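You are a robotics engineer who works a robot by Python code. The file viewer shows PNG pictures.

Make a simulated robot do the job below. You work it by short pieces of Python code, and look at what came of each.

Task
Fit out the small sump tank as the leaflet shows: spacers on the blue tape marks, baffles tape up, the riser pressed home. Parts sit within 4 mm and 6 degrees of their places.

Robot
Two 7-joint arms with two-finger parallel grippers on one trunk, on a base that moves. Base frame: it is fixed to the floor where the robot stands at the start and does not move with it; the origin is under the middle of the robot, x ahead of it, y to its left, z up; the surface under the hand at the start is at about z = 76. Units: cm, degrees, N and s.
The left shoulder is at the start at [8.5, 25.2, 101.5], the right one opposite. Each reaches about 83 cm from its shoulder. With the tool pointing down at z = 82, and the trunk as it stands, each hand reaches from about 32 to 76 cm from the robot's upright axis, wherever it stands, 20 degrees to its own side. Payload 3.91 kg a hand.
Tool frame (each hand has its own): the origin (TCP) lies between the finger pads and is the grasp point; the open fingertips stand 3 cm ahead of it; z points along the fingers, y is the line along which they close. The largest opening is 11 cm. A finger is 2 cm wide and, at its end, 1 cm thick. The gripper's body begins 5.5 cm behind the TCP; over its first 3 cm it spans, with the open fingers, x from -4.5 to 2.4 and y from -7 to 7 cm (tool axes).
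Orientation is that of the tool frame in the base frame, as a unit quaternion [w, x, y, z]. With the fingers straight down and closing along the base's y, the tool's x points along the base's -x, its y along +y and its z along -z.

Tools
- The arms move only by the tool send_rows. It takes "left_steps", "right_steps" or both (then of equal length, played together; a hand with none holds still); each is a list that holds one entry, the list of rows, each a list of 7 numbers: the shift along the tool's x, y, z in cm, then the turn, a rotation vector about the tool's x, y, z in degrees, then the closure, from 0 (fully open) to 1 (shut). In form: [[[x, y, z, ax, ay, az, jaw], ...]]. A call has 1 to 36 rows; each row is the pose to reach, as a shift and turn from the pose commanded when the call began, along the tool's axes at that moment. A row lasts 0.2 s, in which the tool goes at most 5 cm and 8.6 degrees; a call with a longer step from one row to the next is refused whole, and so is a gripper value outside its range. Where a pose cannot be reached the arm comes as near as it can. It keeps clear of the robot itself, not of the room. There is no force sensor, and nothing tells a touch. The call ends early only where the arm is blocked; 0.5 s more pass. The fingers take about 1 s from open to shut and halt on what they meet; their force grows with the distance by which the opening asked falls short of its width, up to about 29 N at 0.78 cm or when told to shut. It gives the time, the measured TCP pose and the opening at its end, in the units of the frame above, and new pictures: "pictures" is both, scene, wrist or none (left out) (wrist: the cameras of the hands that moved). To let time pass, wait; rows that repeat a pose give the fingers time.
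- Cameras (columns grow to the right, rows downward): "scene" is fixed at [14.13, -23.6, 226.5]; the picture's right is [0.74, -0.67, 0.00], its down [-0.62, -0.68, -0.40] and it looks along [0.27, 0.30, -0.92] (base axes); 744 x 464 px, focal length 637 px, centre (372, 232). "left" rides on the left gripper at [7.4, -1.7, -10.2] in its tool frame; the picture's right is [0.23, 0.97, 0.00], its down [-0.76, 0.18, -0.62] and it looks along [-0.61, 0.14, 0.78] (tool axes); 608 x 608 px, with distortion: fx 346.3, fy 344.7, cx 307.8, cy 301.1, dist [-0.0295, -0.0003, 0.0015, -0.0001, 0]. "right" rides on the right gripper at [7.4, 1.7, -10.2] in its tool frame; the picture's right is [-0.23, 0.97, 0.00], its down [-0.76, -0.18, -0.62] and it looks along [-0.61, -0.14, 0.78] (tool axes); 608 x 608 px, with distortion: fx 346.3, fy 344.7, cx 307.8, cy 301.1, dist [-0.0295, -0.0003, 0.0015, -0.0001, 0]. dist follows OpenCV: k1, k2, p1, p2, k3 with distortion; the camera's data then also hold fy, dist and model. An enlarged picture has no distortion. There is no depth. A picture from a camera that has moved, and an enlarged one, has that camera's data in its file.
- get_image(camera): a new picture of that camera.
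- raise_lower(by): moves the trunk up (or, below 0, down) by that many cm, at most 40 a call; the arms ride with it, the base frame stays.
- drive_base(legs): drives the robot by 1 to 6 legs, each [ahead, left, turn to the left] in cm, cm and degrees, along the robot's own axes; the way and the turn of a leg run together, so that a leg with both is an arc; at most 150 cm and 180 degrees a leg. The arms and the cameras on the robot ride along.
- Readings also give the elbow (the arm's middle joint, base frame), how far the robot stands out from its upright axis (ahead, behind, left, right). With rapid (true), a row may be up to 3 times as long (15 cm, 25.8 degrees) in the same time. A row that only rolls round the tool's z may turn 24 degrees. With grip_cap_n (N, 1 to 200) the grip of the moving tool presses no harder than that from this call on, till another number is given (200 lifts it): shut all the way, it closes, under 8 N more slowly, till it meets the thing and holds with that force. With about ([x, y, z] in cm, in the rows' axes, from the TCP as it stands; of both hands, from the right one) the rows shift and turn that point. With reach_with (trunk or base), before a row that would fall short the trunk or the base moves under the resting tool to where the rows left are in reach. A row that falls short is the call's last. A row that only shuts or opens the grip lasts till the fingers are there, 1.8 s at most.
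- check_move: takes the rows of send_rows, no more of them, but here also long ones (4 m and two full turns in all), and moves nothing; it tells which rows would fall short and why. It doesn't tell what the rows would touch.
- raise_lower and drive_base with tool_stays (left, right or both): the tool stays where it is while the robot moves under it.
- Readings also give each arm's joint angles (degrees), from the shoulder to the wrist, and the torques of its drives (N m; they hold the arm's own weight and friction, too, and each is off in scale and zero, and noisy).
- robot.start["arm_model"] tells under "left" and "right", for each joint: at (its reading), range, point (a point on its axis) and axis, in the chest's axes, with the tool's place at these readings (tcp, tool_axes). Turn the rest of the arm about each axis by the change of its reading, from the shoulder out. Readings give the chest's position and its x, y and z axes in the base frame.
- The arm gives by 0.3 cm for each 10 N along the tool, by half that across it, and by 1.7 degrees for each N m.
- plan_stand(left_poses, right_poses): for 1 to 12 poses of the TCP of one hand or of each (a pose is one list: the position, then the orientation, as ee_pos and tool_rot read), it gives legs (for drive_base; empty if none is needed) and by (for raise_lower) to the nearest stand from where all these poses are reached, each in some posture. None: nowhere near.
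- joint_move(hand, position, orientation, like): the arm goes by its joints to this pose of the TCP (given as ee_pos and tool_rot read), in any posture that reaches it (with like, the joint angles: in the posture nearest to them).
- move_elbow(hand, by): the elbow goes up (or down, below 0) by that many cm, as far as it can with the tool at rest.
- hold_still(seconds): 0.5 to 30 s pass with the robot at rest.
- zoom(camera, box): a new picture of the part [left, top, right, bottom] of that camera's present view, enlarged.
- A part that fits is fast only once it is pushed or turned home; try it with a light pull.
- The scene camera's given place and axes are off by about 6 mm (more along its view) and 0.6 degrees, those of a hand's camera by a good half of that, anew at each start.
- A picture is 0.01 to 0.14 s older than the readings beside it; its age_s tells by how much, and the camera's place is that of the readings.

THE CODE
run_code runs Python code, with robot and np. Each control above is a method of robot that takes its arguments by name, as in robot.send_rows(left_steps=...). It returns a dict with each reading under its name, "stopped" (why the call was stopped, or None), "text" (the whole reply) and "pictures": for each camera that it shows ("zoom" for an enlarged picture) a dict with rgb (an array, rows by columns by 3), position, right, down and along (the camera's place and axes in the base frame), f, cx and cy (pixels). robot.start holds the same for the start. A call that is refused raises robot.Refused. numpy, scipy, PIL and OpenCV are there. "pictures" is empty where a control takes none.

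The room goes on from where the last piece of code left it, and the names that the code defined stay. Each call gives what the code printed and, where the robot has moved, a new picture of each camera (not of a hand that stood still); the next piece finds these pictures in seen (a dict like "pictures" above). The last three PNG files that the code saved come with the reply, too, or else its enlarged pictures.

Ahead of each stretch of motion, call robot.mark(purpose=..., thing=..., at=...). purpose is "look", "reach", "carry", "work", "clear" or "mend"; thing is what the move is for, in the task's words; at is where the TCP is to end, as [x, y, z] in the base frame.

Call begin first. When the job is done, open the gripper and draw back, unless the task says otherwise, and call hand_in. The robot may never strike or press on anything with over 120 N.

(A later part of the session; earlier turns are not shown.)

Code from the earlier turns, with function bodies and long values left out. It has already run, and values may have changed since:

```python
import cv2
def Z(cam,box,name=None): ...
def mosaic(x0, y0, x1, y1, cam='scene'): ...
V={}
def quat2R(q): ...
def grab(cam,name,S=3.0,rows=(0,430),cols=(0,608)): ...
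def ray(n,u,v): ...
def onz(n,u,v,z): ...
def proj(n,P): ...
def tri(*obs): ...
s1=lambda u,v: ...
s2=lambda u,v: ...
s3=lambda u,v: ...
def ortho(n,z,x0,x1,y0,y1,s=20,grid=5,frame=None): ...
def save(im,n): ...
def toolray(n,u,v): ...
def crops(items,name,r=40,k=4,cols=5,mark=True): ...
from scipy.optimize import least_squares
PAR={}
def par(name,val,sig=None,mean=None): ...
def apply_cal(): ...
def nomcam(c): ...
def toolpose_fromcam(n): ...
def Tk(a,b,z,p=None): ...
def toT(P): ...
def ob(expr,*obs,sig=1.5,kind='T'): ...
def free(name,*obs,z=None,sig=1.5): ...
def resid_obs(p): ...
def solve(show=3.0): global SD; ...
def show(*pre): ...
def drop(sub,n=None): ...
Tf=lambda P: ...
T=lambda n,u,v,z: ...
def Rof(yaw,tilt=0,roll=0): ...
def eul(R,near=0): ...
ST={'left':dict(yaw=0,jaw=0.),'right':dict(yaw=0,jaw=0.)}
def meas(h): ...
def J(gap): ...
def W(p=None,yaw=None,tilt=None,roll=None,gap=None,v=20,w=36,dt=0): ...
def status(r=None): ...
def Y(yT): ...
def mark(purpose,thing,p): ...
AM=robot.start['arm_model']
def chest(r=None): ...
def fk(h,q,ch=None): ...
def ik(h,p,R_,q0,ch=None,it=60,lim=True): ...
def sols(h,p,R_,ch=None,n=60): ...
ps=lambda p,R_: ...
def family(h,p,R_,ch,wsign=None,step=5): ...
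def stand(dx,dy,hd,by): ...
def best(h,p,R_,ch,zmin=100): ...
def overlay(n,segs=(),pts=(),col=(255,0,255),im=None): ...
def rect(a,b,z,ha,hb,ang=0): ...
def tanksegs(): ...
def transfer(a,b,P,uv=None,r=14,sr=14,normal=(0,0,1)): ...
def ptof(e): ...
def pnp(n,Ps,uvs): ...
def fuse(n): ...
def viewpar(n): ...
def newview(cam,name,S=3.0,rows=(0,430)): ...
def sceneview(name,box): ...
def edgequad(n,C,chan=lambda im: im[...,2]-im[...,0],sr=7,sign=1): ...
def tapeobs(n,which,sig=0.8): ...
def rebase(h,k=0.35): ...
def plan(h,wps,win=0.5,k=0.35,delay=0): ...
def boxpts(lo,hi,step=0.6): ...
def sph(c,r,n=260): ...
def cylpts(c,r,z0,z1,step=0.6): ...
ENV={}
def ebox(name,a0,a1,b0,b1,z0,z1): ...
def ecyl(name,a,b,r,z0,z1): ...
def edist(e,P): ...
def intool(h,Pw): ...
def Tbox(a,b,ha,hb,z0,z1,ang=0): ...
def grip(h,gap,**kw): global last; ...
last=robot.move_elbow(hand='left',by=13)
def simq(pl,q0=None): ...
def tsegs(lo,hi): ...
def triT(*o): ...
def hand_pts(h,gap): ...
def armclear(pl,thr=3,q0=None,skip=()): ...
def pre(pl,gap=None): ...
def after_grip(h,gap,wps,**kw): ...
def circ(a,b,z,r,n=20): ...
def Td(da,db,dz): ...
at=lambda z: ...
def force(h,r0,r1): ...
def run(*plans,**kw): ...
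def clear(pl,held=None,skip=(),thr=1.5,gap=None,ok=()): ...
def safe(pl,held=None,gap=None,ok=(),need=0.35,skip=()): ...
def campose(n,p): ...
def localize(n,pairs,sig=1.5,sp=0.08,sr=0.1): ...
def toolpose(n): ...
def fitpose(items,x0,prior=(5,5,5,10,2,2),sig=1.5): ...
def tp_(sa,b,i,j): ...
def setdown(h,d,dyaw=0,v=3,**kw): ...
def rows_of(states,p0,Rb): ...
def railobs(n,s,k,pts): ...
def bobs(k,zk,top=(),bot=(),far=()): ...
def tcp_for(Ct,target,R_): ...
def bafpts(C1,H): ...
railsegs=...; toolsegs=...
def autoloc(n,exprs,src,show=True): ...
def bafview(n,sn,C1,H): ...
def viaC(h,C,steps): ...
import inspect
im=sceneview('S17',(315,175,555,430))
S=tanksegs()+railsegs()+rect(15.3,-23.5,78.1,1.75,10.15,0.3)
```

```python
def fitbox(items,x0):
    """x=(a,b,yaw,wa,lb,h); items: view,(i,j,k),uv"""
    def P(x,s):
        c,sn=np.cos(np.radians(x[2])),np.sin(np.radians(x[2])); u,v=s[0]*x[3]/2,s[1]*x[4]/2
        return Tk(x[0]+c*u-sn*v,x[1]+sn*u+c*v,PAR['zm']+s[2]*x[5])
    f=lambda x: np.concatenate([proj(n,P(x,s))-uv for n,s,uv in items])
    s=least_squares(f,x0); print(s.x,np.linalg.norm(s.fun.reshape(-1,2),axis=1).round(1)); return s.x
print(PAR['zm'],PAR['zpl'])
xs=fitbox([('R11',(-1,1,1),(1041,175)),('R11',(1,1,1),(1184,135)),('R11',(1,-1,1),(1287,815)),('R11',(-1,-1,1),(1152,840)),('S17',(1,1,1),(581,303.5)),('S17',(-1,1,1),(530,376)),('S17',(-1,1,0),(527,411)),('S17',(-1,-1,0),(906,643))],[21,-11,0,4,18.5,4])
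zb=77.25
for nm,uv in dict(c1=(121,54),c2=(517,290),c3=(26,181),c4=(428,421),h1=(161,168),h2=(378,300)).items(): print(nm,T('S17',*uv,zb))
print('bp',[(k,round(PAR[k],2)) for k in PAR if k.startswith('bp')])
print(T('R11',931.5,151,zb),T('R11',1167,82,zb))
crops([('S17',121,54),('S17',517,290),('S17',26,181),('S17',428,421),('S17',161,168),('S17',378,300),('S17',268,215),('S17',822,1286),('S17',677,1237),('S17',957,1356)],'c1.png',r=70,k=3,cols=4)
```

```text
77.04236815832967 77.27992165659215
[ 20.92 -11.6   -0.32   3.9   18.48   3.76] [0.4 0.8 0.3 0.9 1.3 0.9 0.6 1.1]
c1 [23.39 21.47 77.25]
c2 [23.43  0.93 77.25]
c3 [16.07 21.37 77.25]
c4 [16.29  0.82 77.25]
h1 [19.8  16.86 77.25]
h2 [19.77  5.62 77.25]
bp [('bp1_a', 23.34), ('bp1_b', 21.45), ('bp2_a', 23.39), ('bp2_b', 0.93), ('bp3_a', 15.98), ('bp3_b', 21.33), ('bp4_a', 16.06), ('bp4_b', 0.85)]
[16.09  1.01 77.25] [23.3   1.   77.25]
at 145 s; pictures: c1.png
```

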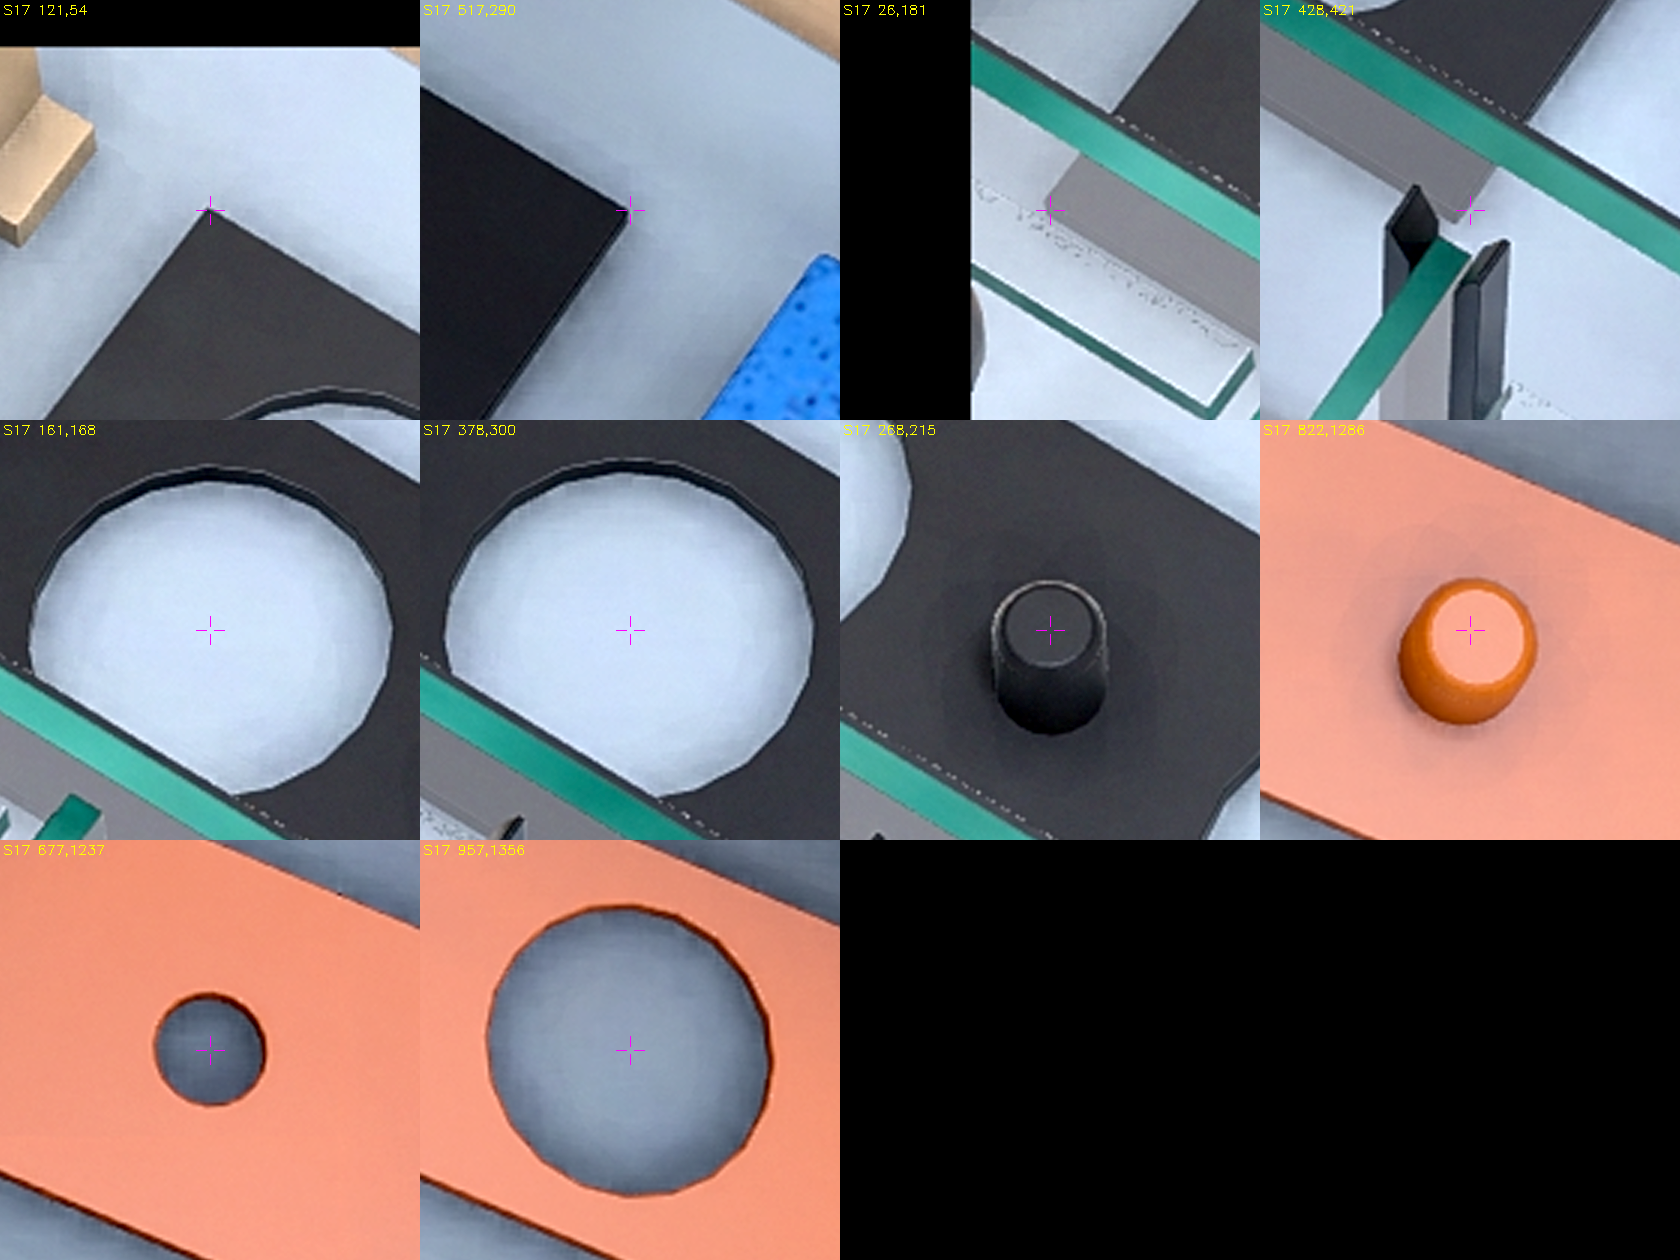

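```python
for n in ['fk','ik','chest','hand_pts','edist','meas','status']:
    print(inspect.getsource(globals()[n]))
print(last['text'])
print(AM['right']['range'],AM['left']['range'])
print('table edge',T('S17',480,1302,76.9),T('S17',870,1528,76.9), T('S17',1370,1135,76.9),T('S17',1150,1525,76.9))
print(ENV['table'],ENV['shelf'],ENV['leaflet'],ENV['sock1'],ENV['sock2'],ENV['heater'],ENV['thermo'],ENV['stand'],ENV['grate'])
```

```text
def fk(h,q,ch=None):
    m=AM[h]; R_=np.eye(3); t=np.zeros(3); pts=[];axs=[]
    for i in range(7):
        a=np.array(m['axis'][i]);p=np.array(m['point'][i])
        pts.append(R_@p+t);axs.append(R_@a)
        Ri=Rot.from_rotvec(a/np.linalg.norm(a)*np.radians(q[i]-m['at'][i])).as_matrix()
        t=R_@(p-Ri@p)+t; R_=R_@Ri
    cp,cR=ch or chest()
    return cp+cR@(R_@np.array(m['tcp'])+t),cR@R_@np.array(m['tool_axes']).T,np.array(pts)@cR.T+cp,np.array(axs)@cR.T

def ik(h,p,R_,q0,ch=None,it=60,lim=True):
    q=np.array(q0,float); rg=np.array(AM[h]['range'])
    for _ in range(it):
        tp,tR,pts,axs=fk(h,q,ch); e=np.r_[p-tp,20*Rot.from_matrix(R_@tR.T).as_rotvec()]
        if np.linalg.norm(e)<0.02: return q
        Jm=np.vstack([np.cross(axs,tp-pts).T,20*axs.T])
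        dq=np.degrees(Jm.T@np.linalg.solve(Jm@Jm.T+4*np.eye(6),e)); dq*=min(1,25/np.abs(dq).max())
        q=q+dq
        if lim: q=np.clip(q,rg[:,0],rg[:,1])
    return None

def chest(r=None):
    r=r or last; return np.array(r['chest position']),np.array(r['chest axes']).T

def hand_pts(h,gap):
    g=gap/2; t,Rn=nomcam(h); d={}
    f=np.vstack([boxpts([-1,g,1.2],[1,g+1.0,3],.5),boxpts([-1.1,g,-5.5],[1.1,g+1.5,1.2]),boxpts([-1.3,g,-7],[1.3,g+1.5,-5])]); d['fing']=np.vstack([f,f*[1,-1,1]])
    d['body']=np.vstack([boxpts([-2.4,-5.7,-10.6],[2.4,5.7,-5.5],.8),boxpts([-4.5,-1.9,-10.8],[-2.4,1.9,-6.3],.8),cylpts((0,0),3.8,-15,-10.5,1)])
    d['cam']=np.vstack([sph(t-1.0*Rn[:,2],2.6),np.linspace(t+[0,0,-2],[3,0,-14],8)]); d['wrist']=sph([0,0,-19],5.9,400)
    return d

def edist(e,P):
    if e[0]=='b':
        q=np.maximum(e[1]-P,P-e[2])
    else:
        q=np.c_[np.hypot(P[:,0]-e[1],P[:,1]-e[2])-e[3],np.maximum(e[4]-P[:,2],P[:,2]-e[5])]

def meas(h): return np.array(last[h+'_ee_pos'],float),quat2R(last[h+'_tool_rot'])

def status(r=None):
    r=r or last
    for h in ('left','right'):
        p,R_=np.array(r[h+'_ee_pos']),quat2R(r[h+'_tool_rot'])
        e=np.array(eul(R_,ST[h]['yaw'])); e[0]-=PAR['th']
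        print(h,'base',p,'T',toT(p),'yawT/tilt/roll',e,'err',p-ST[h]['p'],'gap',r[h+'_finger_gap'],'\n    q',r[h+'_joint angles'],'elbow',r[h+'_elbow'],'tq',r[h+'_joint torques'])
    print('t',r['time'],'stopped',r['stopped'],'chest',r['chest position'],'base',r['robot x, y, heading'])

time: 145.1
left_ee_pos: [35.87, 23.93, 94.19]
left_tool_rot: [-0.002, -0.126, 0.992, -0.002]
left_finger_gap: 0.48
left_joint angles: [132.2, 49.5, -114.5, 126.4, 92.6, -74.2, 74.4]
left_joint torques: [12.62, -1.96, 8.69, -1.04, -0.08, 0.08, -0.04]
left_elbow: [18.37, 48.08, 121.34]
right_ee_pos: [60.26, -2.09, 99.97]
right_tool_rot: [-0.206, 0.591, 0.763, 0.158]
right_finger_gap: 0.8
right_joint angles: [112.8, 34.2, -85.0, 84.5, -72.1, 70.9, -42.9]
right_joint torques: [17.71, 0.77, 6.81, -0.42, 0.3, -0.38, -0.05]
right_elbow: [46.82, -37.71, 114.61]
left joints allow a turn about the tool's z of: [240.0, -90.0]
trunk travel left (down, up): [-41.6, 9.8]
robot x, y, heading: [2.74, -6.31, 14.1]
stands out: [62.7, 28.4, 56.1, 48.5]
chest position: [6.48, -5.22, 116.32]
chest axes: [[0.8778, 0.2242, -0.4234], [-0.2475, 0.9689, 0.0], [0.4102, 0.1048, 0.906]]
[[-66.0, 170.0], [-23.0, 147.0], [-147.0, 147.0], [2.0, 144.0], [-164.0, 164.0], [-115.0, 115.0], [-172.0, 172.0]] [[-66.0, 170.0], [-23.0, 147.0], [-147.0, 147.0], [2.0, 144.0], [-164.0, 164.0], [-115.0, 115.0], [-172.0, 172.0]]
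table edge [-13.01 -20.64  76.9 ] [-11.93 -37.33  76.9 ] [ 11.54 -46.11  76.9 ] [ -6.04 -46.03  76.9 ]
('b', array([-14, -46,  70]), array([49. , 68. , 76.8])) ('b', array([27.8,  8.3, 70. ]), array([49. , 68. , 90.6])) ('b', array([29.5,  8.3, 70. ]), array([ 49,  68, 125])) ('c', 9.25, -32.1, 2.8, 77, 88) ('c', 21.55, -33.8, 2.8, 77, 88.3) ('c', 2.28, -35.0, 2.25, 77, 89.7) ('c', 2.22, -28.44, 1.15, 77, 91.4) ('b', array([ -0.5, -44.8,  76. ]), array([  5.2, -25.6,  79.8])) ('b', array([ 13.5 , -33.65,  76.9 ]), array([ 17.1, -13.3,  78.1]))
at 145 s; pictures: none, as the robot has not moved
```

```python
cpN,cRN=chest()
def shifted(da,db,dz=0): return (cpN+Td(da,db,dz),cRN)
def key(h,p,yaw,tilt,ch,C=(0,0,0)):
    R_=Rof(Y(yaw),tilt,0); P=Tk(*p)-R_@np.array(C,float)
    F=family(h,P,R_,ch)
    if not len(F): return 'none'
    F=F[(F[:,10]>0)&(F[:,1]<90)]
    if not len(F): return 'limits'
    b=F[(np.minimum(F[:,10],30)+0.3*np.minimum(F[:,9],122)).argmax()]
    return 'q %s elbow %s m %.0f  elbowz %.0f..%.0f'%(b[:7].round(0).astype(int),toT(b[7:10]).round(0),b[10],F[:,9].min(),F[:,9].max())
K=[('grate pick','right',(15.3,-19.7,77.6),-90,30,(-1,0,3)),('grate put -180','right',(3.8,-5.175,89.76),-180,30,(-1,0,3)),('grate put 0','right',(-3.8,-5.175,89.76),0,30,(-1,0,3)),
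('sponge pick','right',(20.92,-11.6,79.9),-90,0,(0,0,3)),('sponge pick t15','right',(20.92,-11.6,79.9),-90,15,(0,0,3)),('sponge put -180','right',(0,-5.175,95.3),-180,0,(0,0,3)),('sponge put 0','right',(0,-5.175,95.3),0,0,(0,0,3)),
('black pick','left',(19.7,11.2,77.5),-90,0,(0,0,3)),('black put','left',(0,15.75,93.4),0,0,(0,0,3)),
('orange pick','right',(-5.84,-31.34,77.5),-80,0,(0,0,3)),('orange put','right',(0,4.2,93.4),0,0,(0,0,3)),
('heater pick','right',(2.28,-35,87.5),0,0,(0,0,3)),('heater over','right',(5.5,4.2,107),0,0,(0,0,3)),
('sock2 pick','right',(21.55,-33.8,86),0,0,(0,0,3)),('sock over','right',(5.6,15.75,106),0,0,(0,0,3)),('lid2 pick','right',(23.1,-42.7,78),0,0,(0,0,3)),('lid put','right',(5.6,15.75,95),0,0,(0,0,3))]
for st in [(0,0),(5,9)]:
    print('stand',st)
    for nm,h,p,y,t,C in K: print('  %-16s'%nm,key(h,p,y,t,shifted(*st),C))
```

```text
stand (0, 0)
  grate pick       q [ 109   28 -113   74  -59   44  -60] elbow [ -6. -48. 111.] m 34  elbowz 90..118
  grate put -180   q [ 119    5 -104  108 -120   84  108] elbow [ -3. -35. 117.] m 28  elbowz 88..135
  grate put 0      q [ 117    3 -103   83  -57   85 -106] elbow [ -2. -34. 116.] m 26  elbowz 103..130
  sponge pick      q [104  -5 -97  35 -92  78 -49] elbow [ -4. -29. 109.] m 18  elbowz 102..114
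  sponge pick t15  q [104   5 -97  47 -81  67 -52] elbow [ -3. -35. 109.] m 28  elbowz 98..116
  sponge put -180  q [125   6 -97  98 -81  83  90] elbow [ -3. -36. 121.] m 29  elbowz 106..138
  sponge put 0     q [125   6 -97  98 -81  83 -90] elbow [ -3. -36. 121.] m 29  elbowz 105..138
  black pick       q [ 112   23 -116   63  100  -64  -52] elbow [ -4.  26. 112.] m 31  elbowz 94..118
  black put        q [ 138   55 -118  123   96  -76   64] elbow [-16.  41. 123.] m 21  elbowz 104..131
  orange pick      q [ 121   45 -130  127 -110   59  -15] elbow [-11. -57. 116.] m 17  elbowz 89..120
  orange put       q [124 -10 -99  80 -80  81 -92] elbow [ -4. -26. 120.] m 13  elbowz 105..131
  heater pick      q [ 129   52 -118  117  -90   71 -117] elbow [-14. -59. 119.] m 27  elbowz 99..128
  heater over      q [ 133  -13  -89   60  -74   96 -106] elbow [ -6. -24. 125.] m 10  elbowz 117..134
  sock2 pick       q [ 119   26 -114   62  -75   72 -147] elbow [ -5. -47. 117.] m 33  elbowz 98..123
  sock over        none
  lid2 pick        q [ 108   27 -113   45  -75   68 -164] elbow [ -5. -48. 111.] m 34  elbowz 99..115
  lid put          none
stand (5, 9)
  grate pick       q [ 109   45 -113   89  -65   44  -62] elbow [ -6. -47. 111.] m 34  elbowz 87..120
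  grate put -180   q [ 149    2 -131  130 -116   56  134] elbow [ -2. -25. 133.] m 14  elbowz 99..139
  grate put 0      q [ 125   18 -112  107  -55   74 -104] elbow [  1. -34. 120.] m 35  elbowz 100..134
  sponge pick      q [ 116   16 -117   72  -80   65  -36] elbow [  2. -32. 114.] m 30  elbowz 93..121
  sponge pick t15  q [ 114   24 -114   75  -73   55  -46] elbow [  1. -37. 114.] m 33  elbowz 91..121
  sponge put -180  q [ 142   18 -114  120  -73   66   93] elbow [ -1. -34. 129.] m 24  elbowz 107..141
  sponge put 0     q [ 140   19 -112  120  -75   67  -87] elbow [ -1. -34. 128.] m 24  elbowz 106..141
  black pick       q [ 112   19 -114   75   94  -65  -34] elbow [  2.  33. 112.] m 33  elbowz 91..120
  black put        q [ 133   43 -110  131   95  -76   85] elbow [ -6.  45. 123.] m 13  elbowz 104..136
  orange pick      q [ 120   68 -132  135 -117   63  -28] elbow [-17. -56. 115.] m 9  elbowz 89..118
  orange put       q [124   6 -98 107 -84  80 -80] elbow [  2. -26. 120.] m 29  elbowz 104..139
  heater pick      q [ 135   71 -124  125  -94   74 -127] elbow [-18. -57. 118.] m 19  elbowz 98..133
  heater over      q [140   5 -95  91 -65  87 -96] elbow [ -0. -26. 129.] m 28  elbowz 117..141
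  sock2 pick       q [ 123   43 -116   78  -80   71 -148] elbow [ -5. -47. 118.] m 31  elbowz 97..125
  sock over        q [135 -15 -92  67 -69  91 -98] elbow [ -1. -14. 126.] m 8  elbowz 117..135
  lid2 pick        q [ 110   43 -113   59  -79   66 -166] elbow [ -5. -47. 112.] m 34  elbowz 95..117
  lid put          q [125 -15 -99  72 -77  83 -95] elbow [  0. -14. 120.] m 8  elbowz 106..129
at 145 s; pictures: none, as the robot has not moved
```

```python
ebox('tB0',-10.4,10.4,11.18-.25,11.18+.25,79.1,95.15)
ebox('sponge',18.95,22.9,-20.85,-2.35,76.9,80.85); ebox('bplate',16.0,23.4,0.9,21.45,76.9,77.28); ecyl('bknob',19.7,11.2,0.82,77,79.15)
p0=toT(ST['left']['p']); j0=ST['left']['jaw']; ST['left']['jaw']=J(2.6)
H=Tk(19.7,11.2,91)
pl=plan('left',[W(Tk(p0[0],p0[1],102),v=16),W(Tk(17,11.2,102.5),Y(-75),gap=3.6,v=20,w=40),W(Tk(19.7,11.2,99),Y(-90),v=15,w=40),W(H,v=14)],k=0,win=0.5)
ST['left']['jaw']=j0
if safe(pl):
    mark('clear','blue baffle',ST['left']['p']); grip('left',2.6)
    mark('reach','black plate',H); r=run(pl)
    newview('left','L37')
    S=tanksegs()+rect(19.69,11.17,77.28,3.68,10.25,0.2)+circ(19.7,11.2,79.13,0.8)
    save(cv2.addWeighted(V['L37']['rgb'],.5,overlay('L37',S),.5,0),'c1.png')
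```

```text
left 19 rows; clearance: fing-tB0 1.03@0.0
  arm: clear | margin [31. 51. 33. 17. 60. 28. 98.] elbow z min 116 end [ 118.   28. -106.   70.   98.  -77.  -49.   -5.   29.  116.]
left gap 2.57 stopped None
19 rows
left base [56.71 29.33 91.07] T [19.66 11.2  91.07] yawT/tilt/roll [-89.66   0.13   0.39] err [-0.04 -0.01  0.07] gap 3.56 
    q [117.4, 28.1, -104.8, 69.5, 97.1, -78.2, -49.2] elbow [28.47, 39.7, 116.17] tq [19.32, -0.29, 8.38, -1.02, -0.11, 0.06, -0.04]
right base [60.24 -2.09 99.97] T [ 15.2  -20.1   99.97] yawT/tilt/roll [-90.08  30.11   0.16] err [-0.15  0.17 -0.03] gap 0.8 
    q [112.7, 34.2, -85.0, 84.4, -72.1, 70.9, -42.9] elbow [46.82, -37.71, 114.61] tq [18.34, 1.52, 7.03, -0.06, 0.18, -0.34, -0.11]
t 149.8 stopped None chest [6.47, -5.16, 116.26] base [2.74, -6.31, 14.1]
at 150 s; pictures: scene, left, c1.png
```

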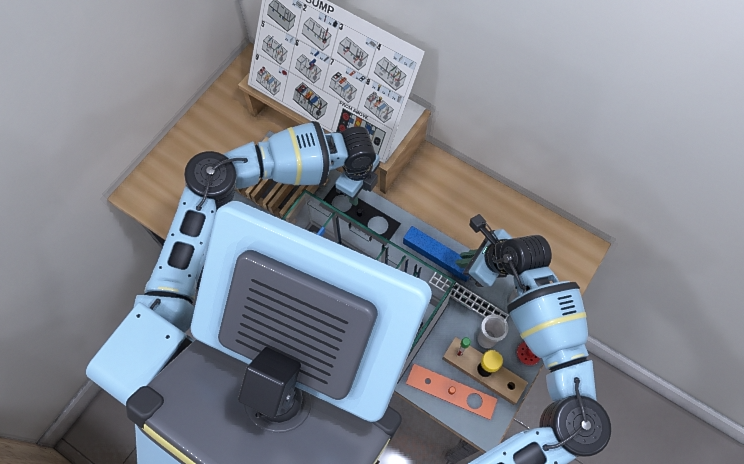

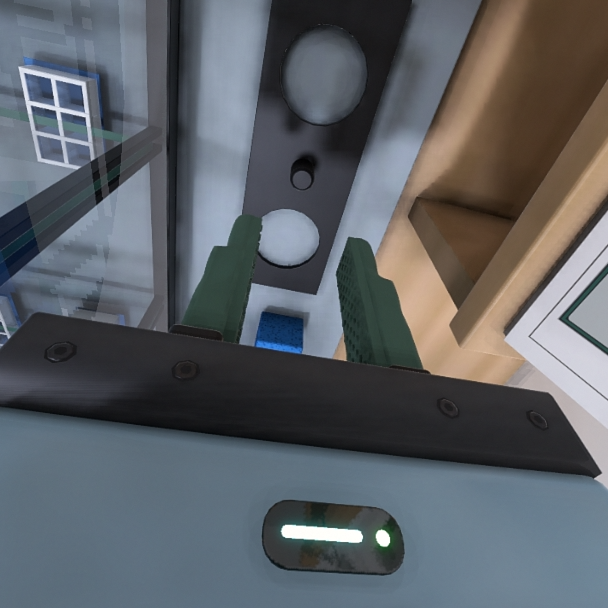

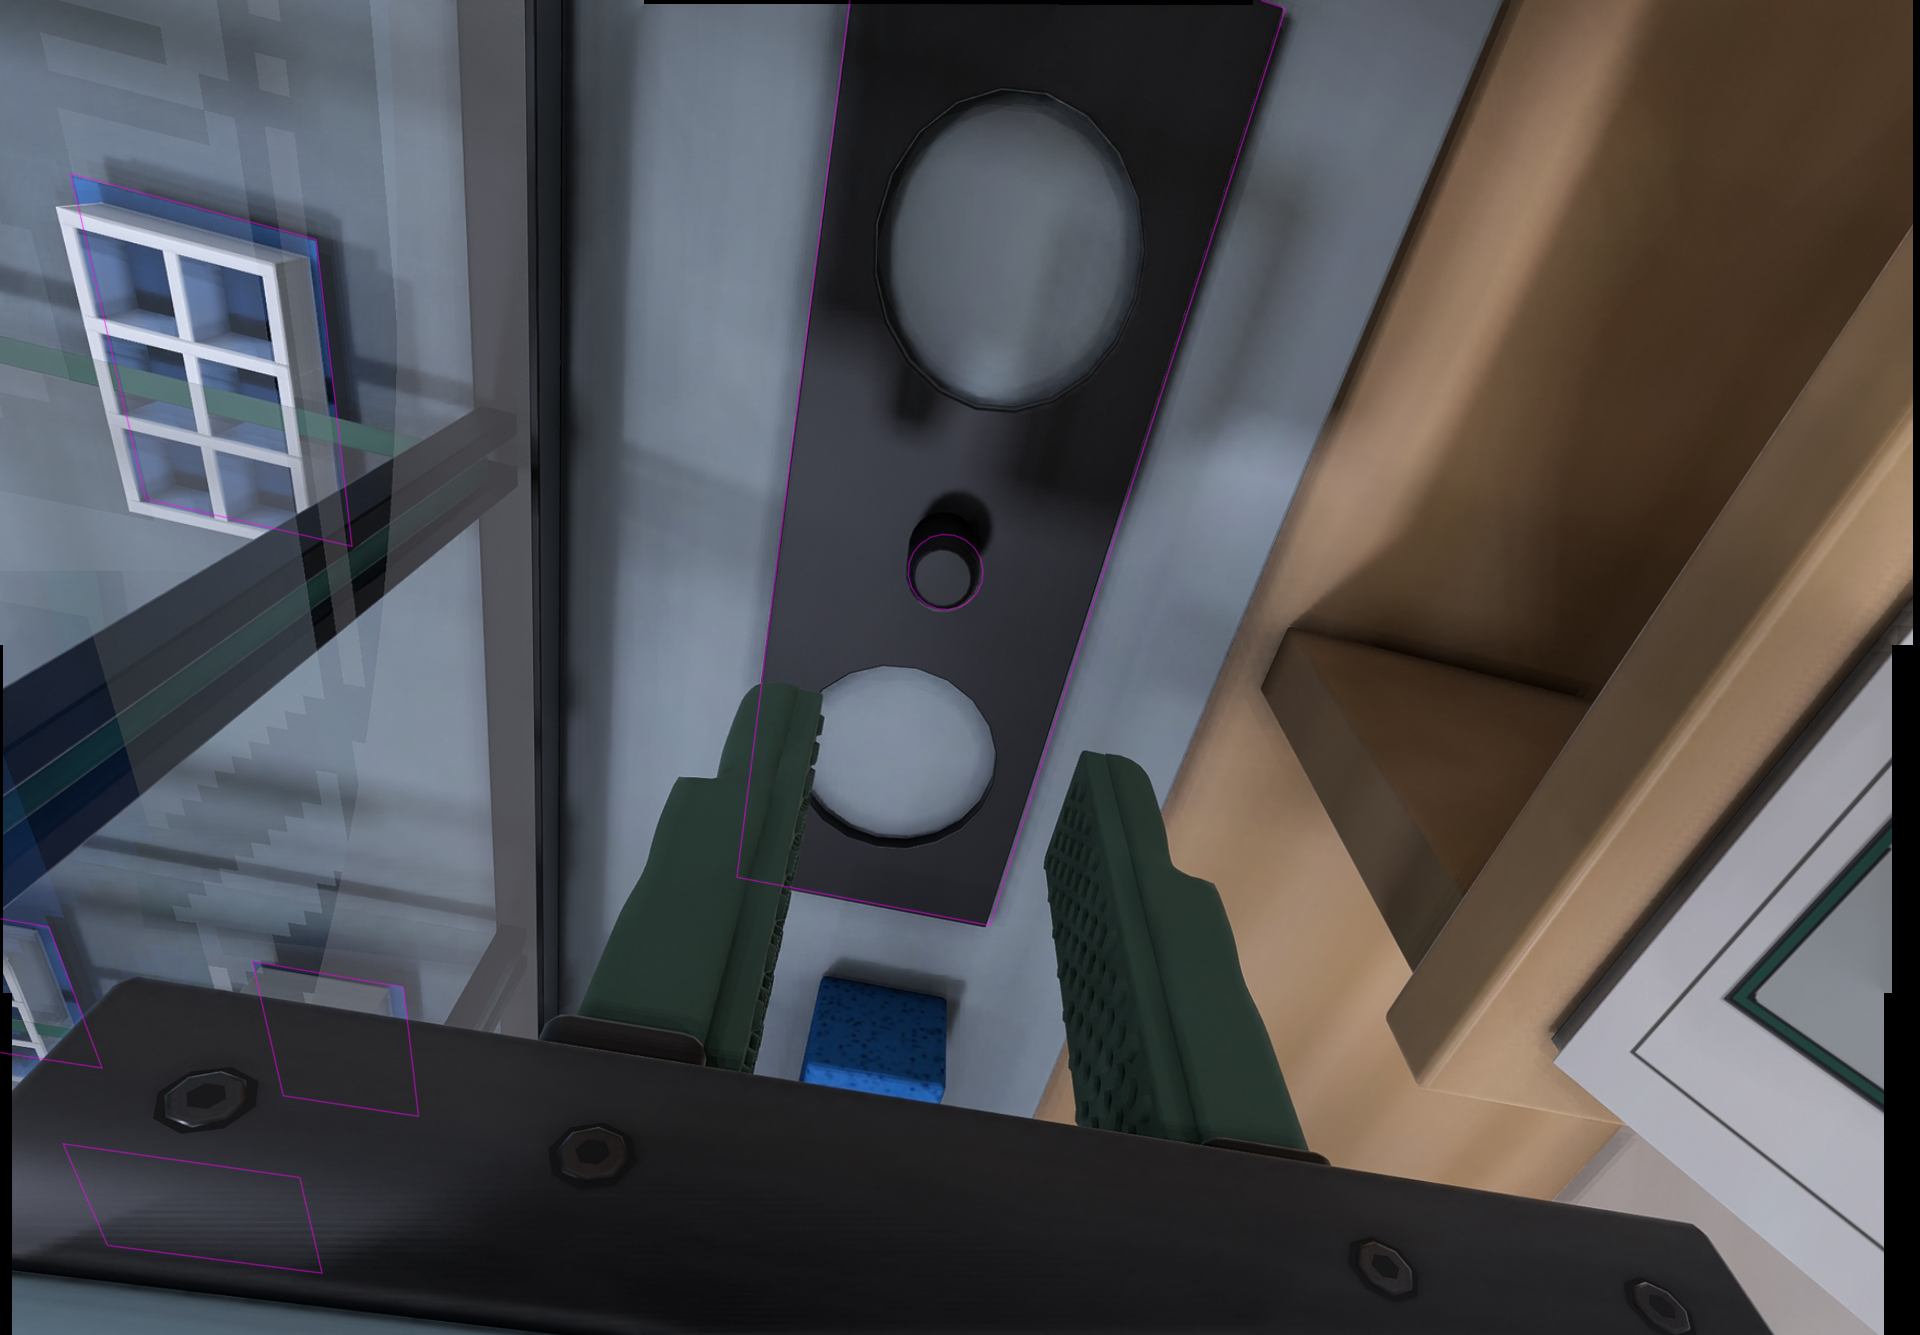

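```python
CT=np.array([-1.,0,3]); Rg=Rof(Y(-90+0.3),30,0)
H=tcp_for(CT,Tk(15.28,-19.62,79.2),Rg); print(toT(H))
pl=plan('right',[W(H+Td(0,-0.6,12),v=14),W(H,Y(-89.7),30,0,v=12)],k=0.5,win=0.6)
if safe(pl,gap=0.8):
    mark('reach','white grate',H-[0,0,1.65]); r=run(pl)
    newview('right','R12')
    def gratesegs(a,b,z,yaw):
        c,s=np.cos(np.radians(yaw)),np.sin(np.radians(yaw)); P=lambda u,v: Tk(a+c*u-s*v,b+s*u+c*v,z)
        return [(P(u,-10.15),P(u,10.15)) for u in (-1.625,0,1.625)]+[(P(-1.75,v),P(1.75,v)) for v in np.linspace(-10.025,10.025,13)]
    S=gratesegs(15.3,-23.5,78.1,0.3)+toolsegs('R12',tsegs([-1,.4,1.2],[1,1.4,3])+tsegs([-1,-1.4,1.2],[1,-.4,3]))
    im=cv2.addWeighted(V['R12']['rgb'],.5,overlay('R12',S),.5,0)
    save(cv2.resize(im[100:1150,550:1350],None,fx=1.5,fy=1.5,interpolation=cv2.INTER_CUBIC),'c1.png')
```

```text
[ 15.28 -20.25  82.3 ]
right 10 rows; clearance: body-wallF 0.85@10.0, body-wallR 0.85@10.0, fing-grate 1.1@10.0
  arm: clear | margin [ 58.  54.  57.  59.  85.  44. 119.] elbow z min 106 end [ 97.  31. -90.  76. -79.  57. -53.  -7. -49. 106.]
10 rows
left base [56.67 29.33 91.11] T [19.62 11.21 91.11] yawT/tilt/roll [-89.66   0.13   0.39] err [-0.08 -0.01  0.11] gap 3.56 
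    q [117.9, 28.4, -104.7, 70.0, 97.1, -78.4, -49.0] elbow [28.37, 40.11, 116.14] tq [18.6, 0.22, 8.24, -1.24, -0.03, 0.01, -0.02]
right base [60.27 -2.12 82.21] T [ 15.22 -20.13  82.21] yawT/tilt/roll [-90.05  30.11   0.32] err [-0.09  0.1  -0.09] gap 0.8 
    q [97.4, 30.8, -90.4, 76.4, -78.6, 56.9, -52.8] elbow [46.03, -35.98, 106.56] tq [17.96, 1.7, 6.47, 1.52, 0.21, -0.32, -0.02]
t 152.2 stopped None chest [6.58, -5.18, 116.12] base [2.74, -6.31, 14.1]
at 152 s; pictures: scene, right, c1.png
```

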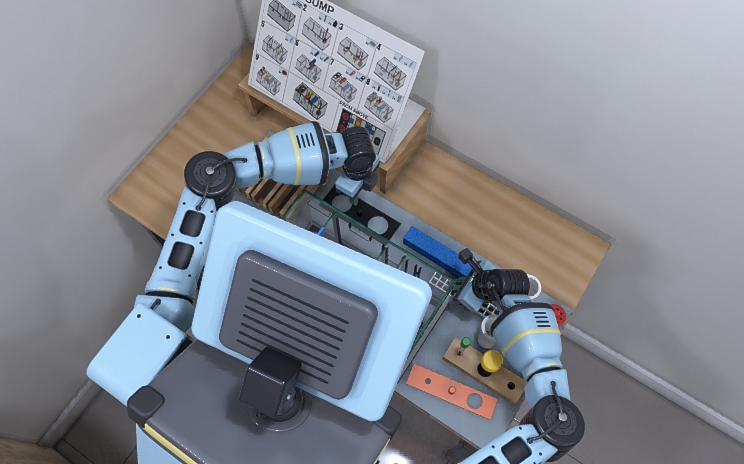

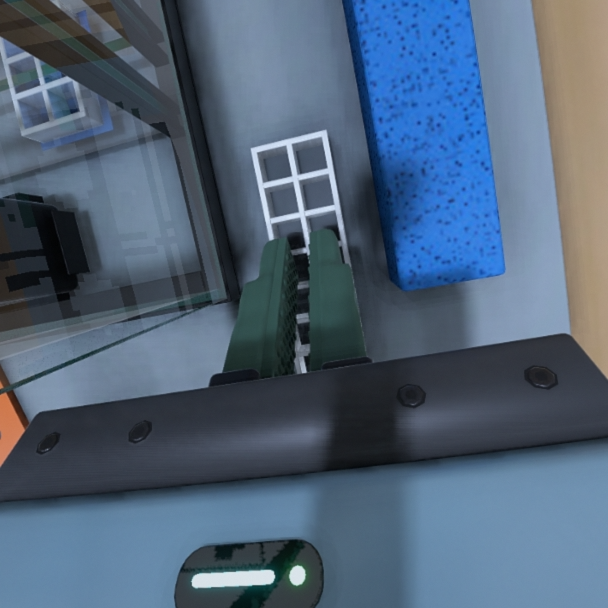

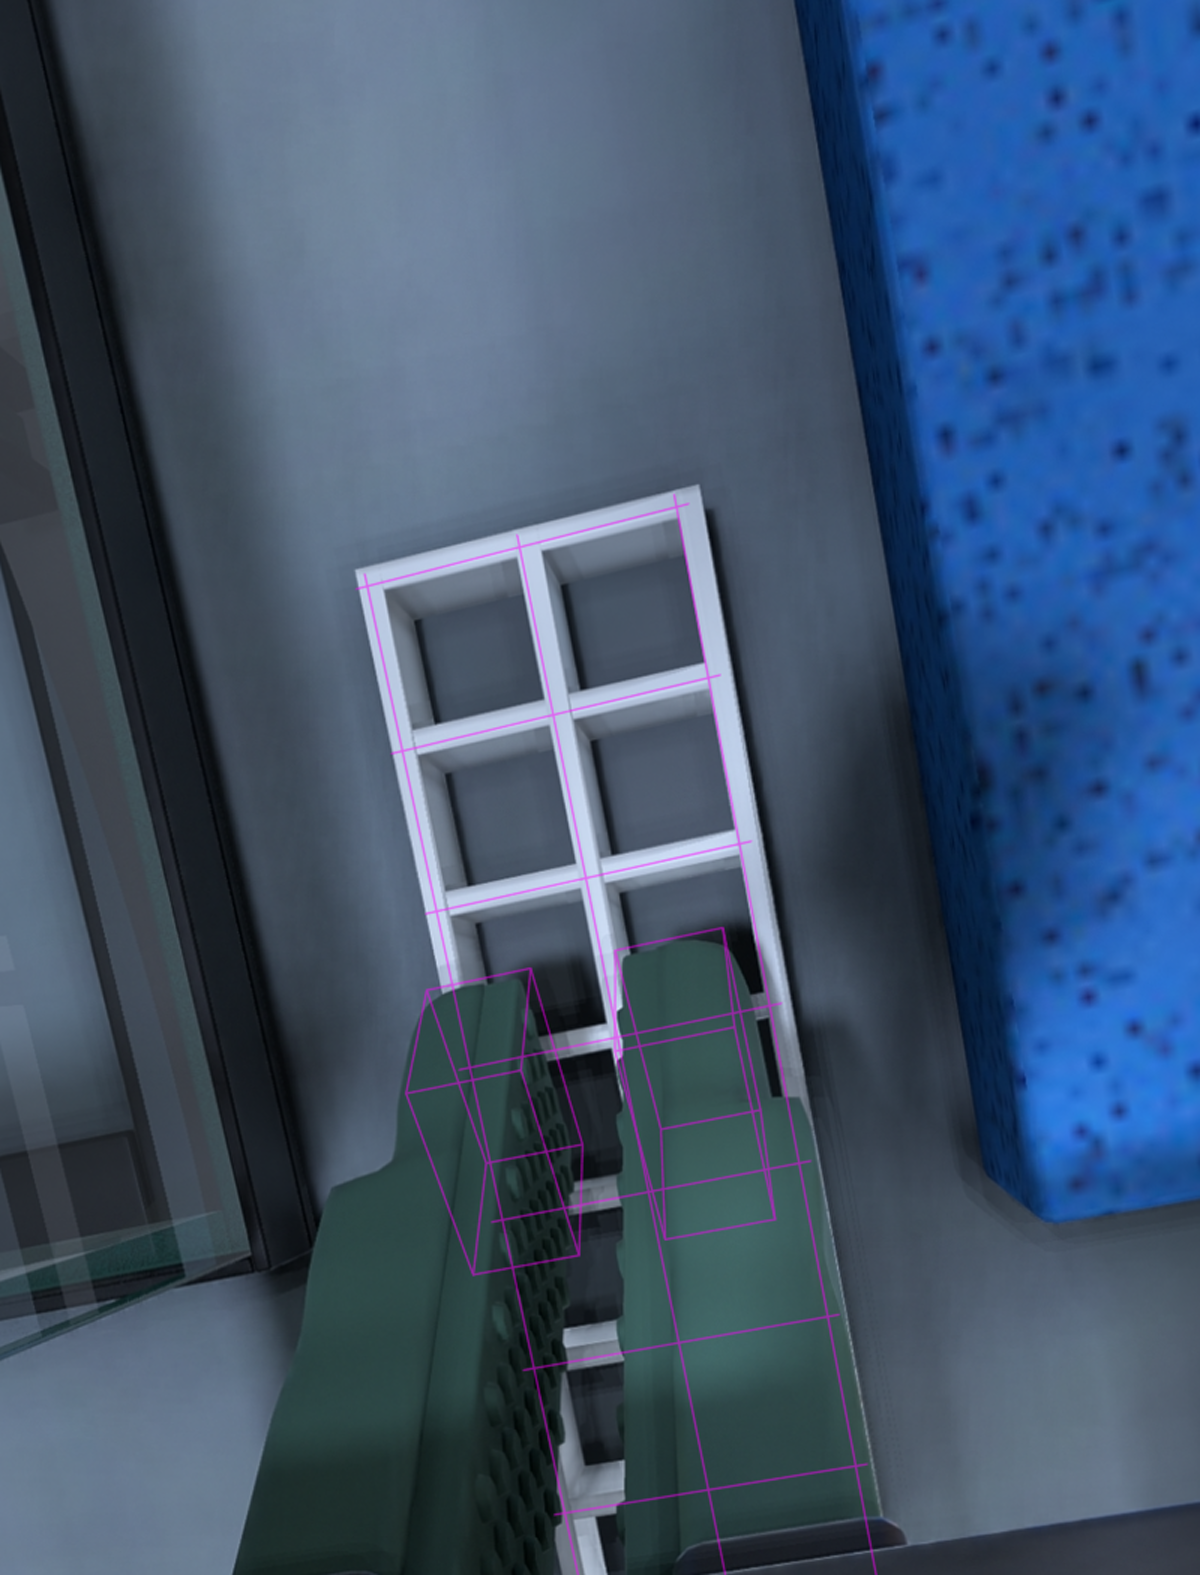

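```python
P_=[(355,570),(699,485),(384,586),(517,553),(542,547),(677,513),(412,731),(545,700),(569,694),(705,663),(417,755),(550,724),(574,718),(710,687),(446,892),(577,864),(601,858),(736,830),(585,1037),(597,1189)]
P_=[(550+x/1.5,100+y/1.5) for x,y in P_]
crops([('R12',*p) for p in P_],'c1.png',r=18,k=8,cols=5)
for p in P_: print(np.round(p,1),T('R12',*p,78.1))
tp,R_=toolpose('R12'); print('corner',toT(tp+R_@CT), toT(tp), np.array(eul(R_,Y(-90)))-[PAR['th'],0,0])
```

```text
[786.7 480. ] [ 13.54 -13.31  78.1 ]
[1016.   423.3] [ 17.14 -13.32  78.1 ]
[806.  490.7] [ 13.8  -13.53  78.1 ]
[894.7 468.7] [ 15.22 -13.53  78.1 ]
[911.3 464.7] [ 15.48 -13.53  78.1 ]
[1001.3  442. ] [ 16.87 -13.53  78.1 ]
[824.7 587.3] [ 13.78 -14.99  78.1 ]
[913.3 566.7] [ 15.21 -14.99  78.1 ]
[929.3 562.7] [ 15.46 -14.99  78.1 ]
[1020.  542.] [ 16.88 -15.    78.1 ]
[828.  603.3] [ 13.78 -15.24  78.1 ]
[916.7 582.7] [ 15.21 -15.24  78.1 ]
[932.7 578.7] [ 15.47 -15.23  78.1 ]
[1023.3  558. ] [ 16.89 -15.24  78.1 ]
[847.3 694.7] [ 13.79 -16.66  78.1 ]
[934.7 676. ] [ 15.21 -16.67  78.1 ]
[950.7 672. ] [ 15.47 -16.66  78.1 ]
[1040.7  653.3] [ 16.89 -16.67  78.1 ]
[940.  791.3] [ 14.94 -18.43  78.1 ]
[948.  892.7] [ 14.75 -20.03  78.1 ]
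corner [ 15.25 -19.47  79.19] [ 15.26 -20.11  82.29] [-90.01  30.12   0.25]
at 152 s; pictures: c1.png
```

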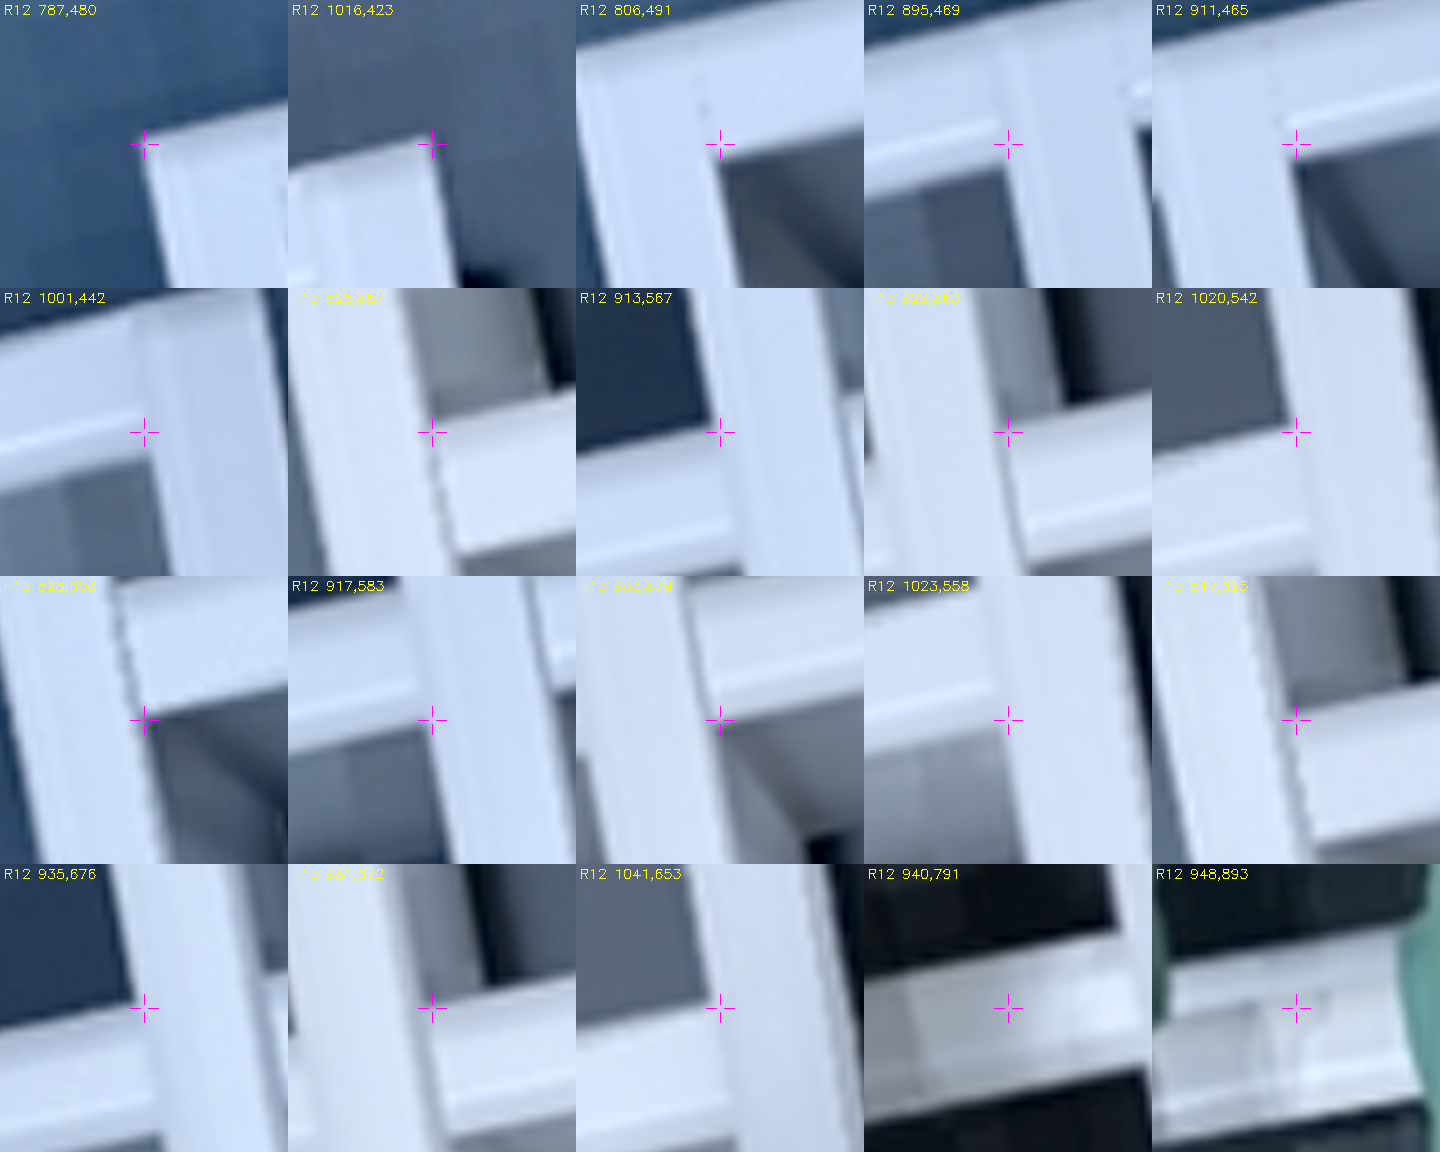

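```python
print(triT(('R11',940.5,635.5),('R12',786.3,479.5),('S17',683.5,642)),triT(('R11',1051,612),('R12',1015.5,422.5)),triT(('R11',940.5,635.5),('R12',786.3,479.5)))
r0=last
p=ST['right']['p']
pl=plan('right',[W(p+Td(0.085,-0.16,-0.7),v=3),W(p+Td(0.085,-0.16,-1.68),v=2.2)],k=0,win=0.3)
if safe(pl,gap=0.8,ok=('fing-grate',)):
    mark('reach','white grate',pl['states'][-1][:3]); r=run(pl); print(force('right',r0,r))
    newview('right','R13')
    tp,R_=toolpose('R13'); print('corner',toT(tp+R_@CT))
    S=gratesegs(15.335,-23.485,78.1,0.0)+toolsegs('R13',tsegs([-1,.4,1.2],[1,1.4,3])+tsegs([-1,-1.4,1.2],[1,-.4,3]))
    im=cv2.addWeighted(V['R13']['rgb'],.6,overlay('R13',S),.4,0)
    save(cv2.resize(im[300:1100,600:1300],None,fx=1.8,fy=1.8,interpolation=cv2.INTER_CUBIC),'c1.png')
```

```text
(array([ 13.57, -13.33,  78.22]), [0.03, 0.02, 0.02]) (array([ 17.15, -13.36,  78.25]), [0.02, 0.02]) (array([ 13.57, -13.32,  78.19]), [0.02, 0.02])
right 5 rows; clearance: fing-grate -0.58@5.0, fing-table 0.72@5.0, body-wallF 0.85@0.0, body-wallR 0.85@0.0
  arm: clear | margin [ 73.  53.  56.  68.  85.  58. 117.] elbow z min 105 end [ 96.  30. -91.  75. -79.  56. -55.  -7. -49. 105.]
5 rows
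left base [56.79 29.48 91.11] T [19.78 11.33 91.11] yawT/tilt/roll [-89.66   0.13   0.39] err [0.04 0.14 0.11] gap 3.56 
    q [117.9, 28.4, -104.7, 70.0, 97.1, -78.4, -49.0] elbow [28.37, 40.11, 116.14] tq [18.88, -0.24, 8.25, -1.49, -0.02, 0.0, -0.01]
right base [60.45 -2.23 80.71] T [ 15.37 -20.29  80.71] yawT/tilt/roll [-89.59  30.12   0.19] err [-0.03  0.12  0.09] gap 0.8 
    q [95.8, 30.0, -90.3, 74.2, -78.4, 56.4, -55.3] elbow [45.78, -35.69, 105.01] tq [16.96, 1.57, 5.26, 0.51, 0.07, -0.2, -0.1]
t 153.4 stopped None chest [6.56, -5.18, 116.12] base [2.74, -6.31, 14.1]
[ 1.86  1.18 -3.87]
corner [ 15.32 -19.63  77.61]
at 153 s; pictures: scene, right, c1.png
```

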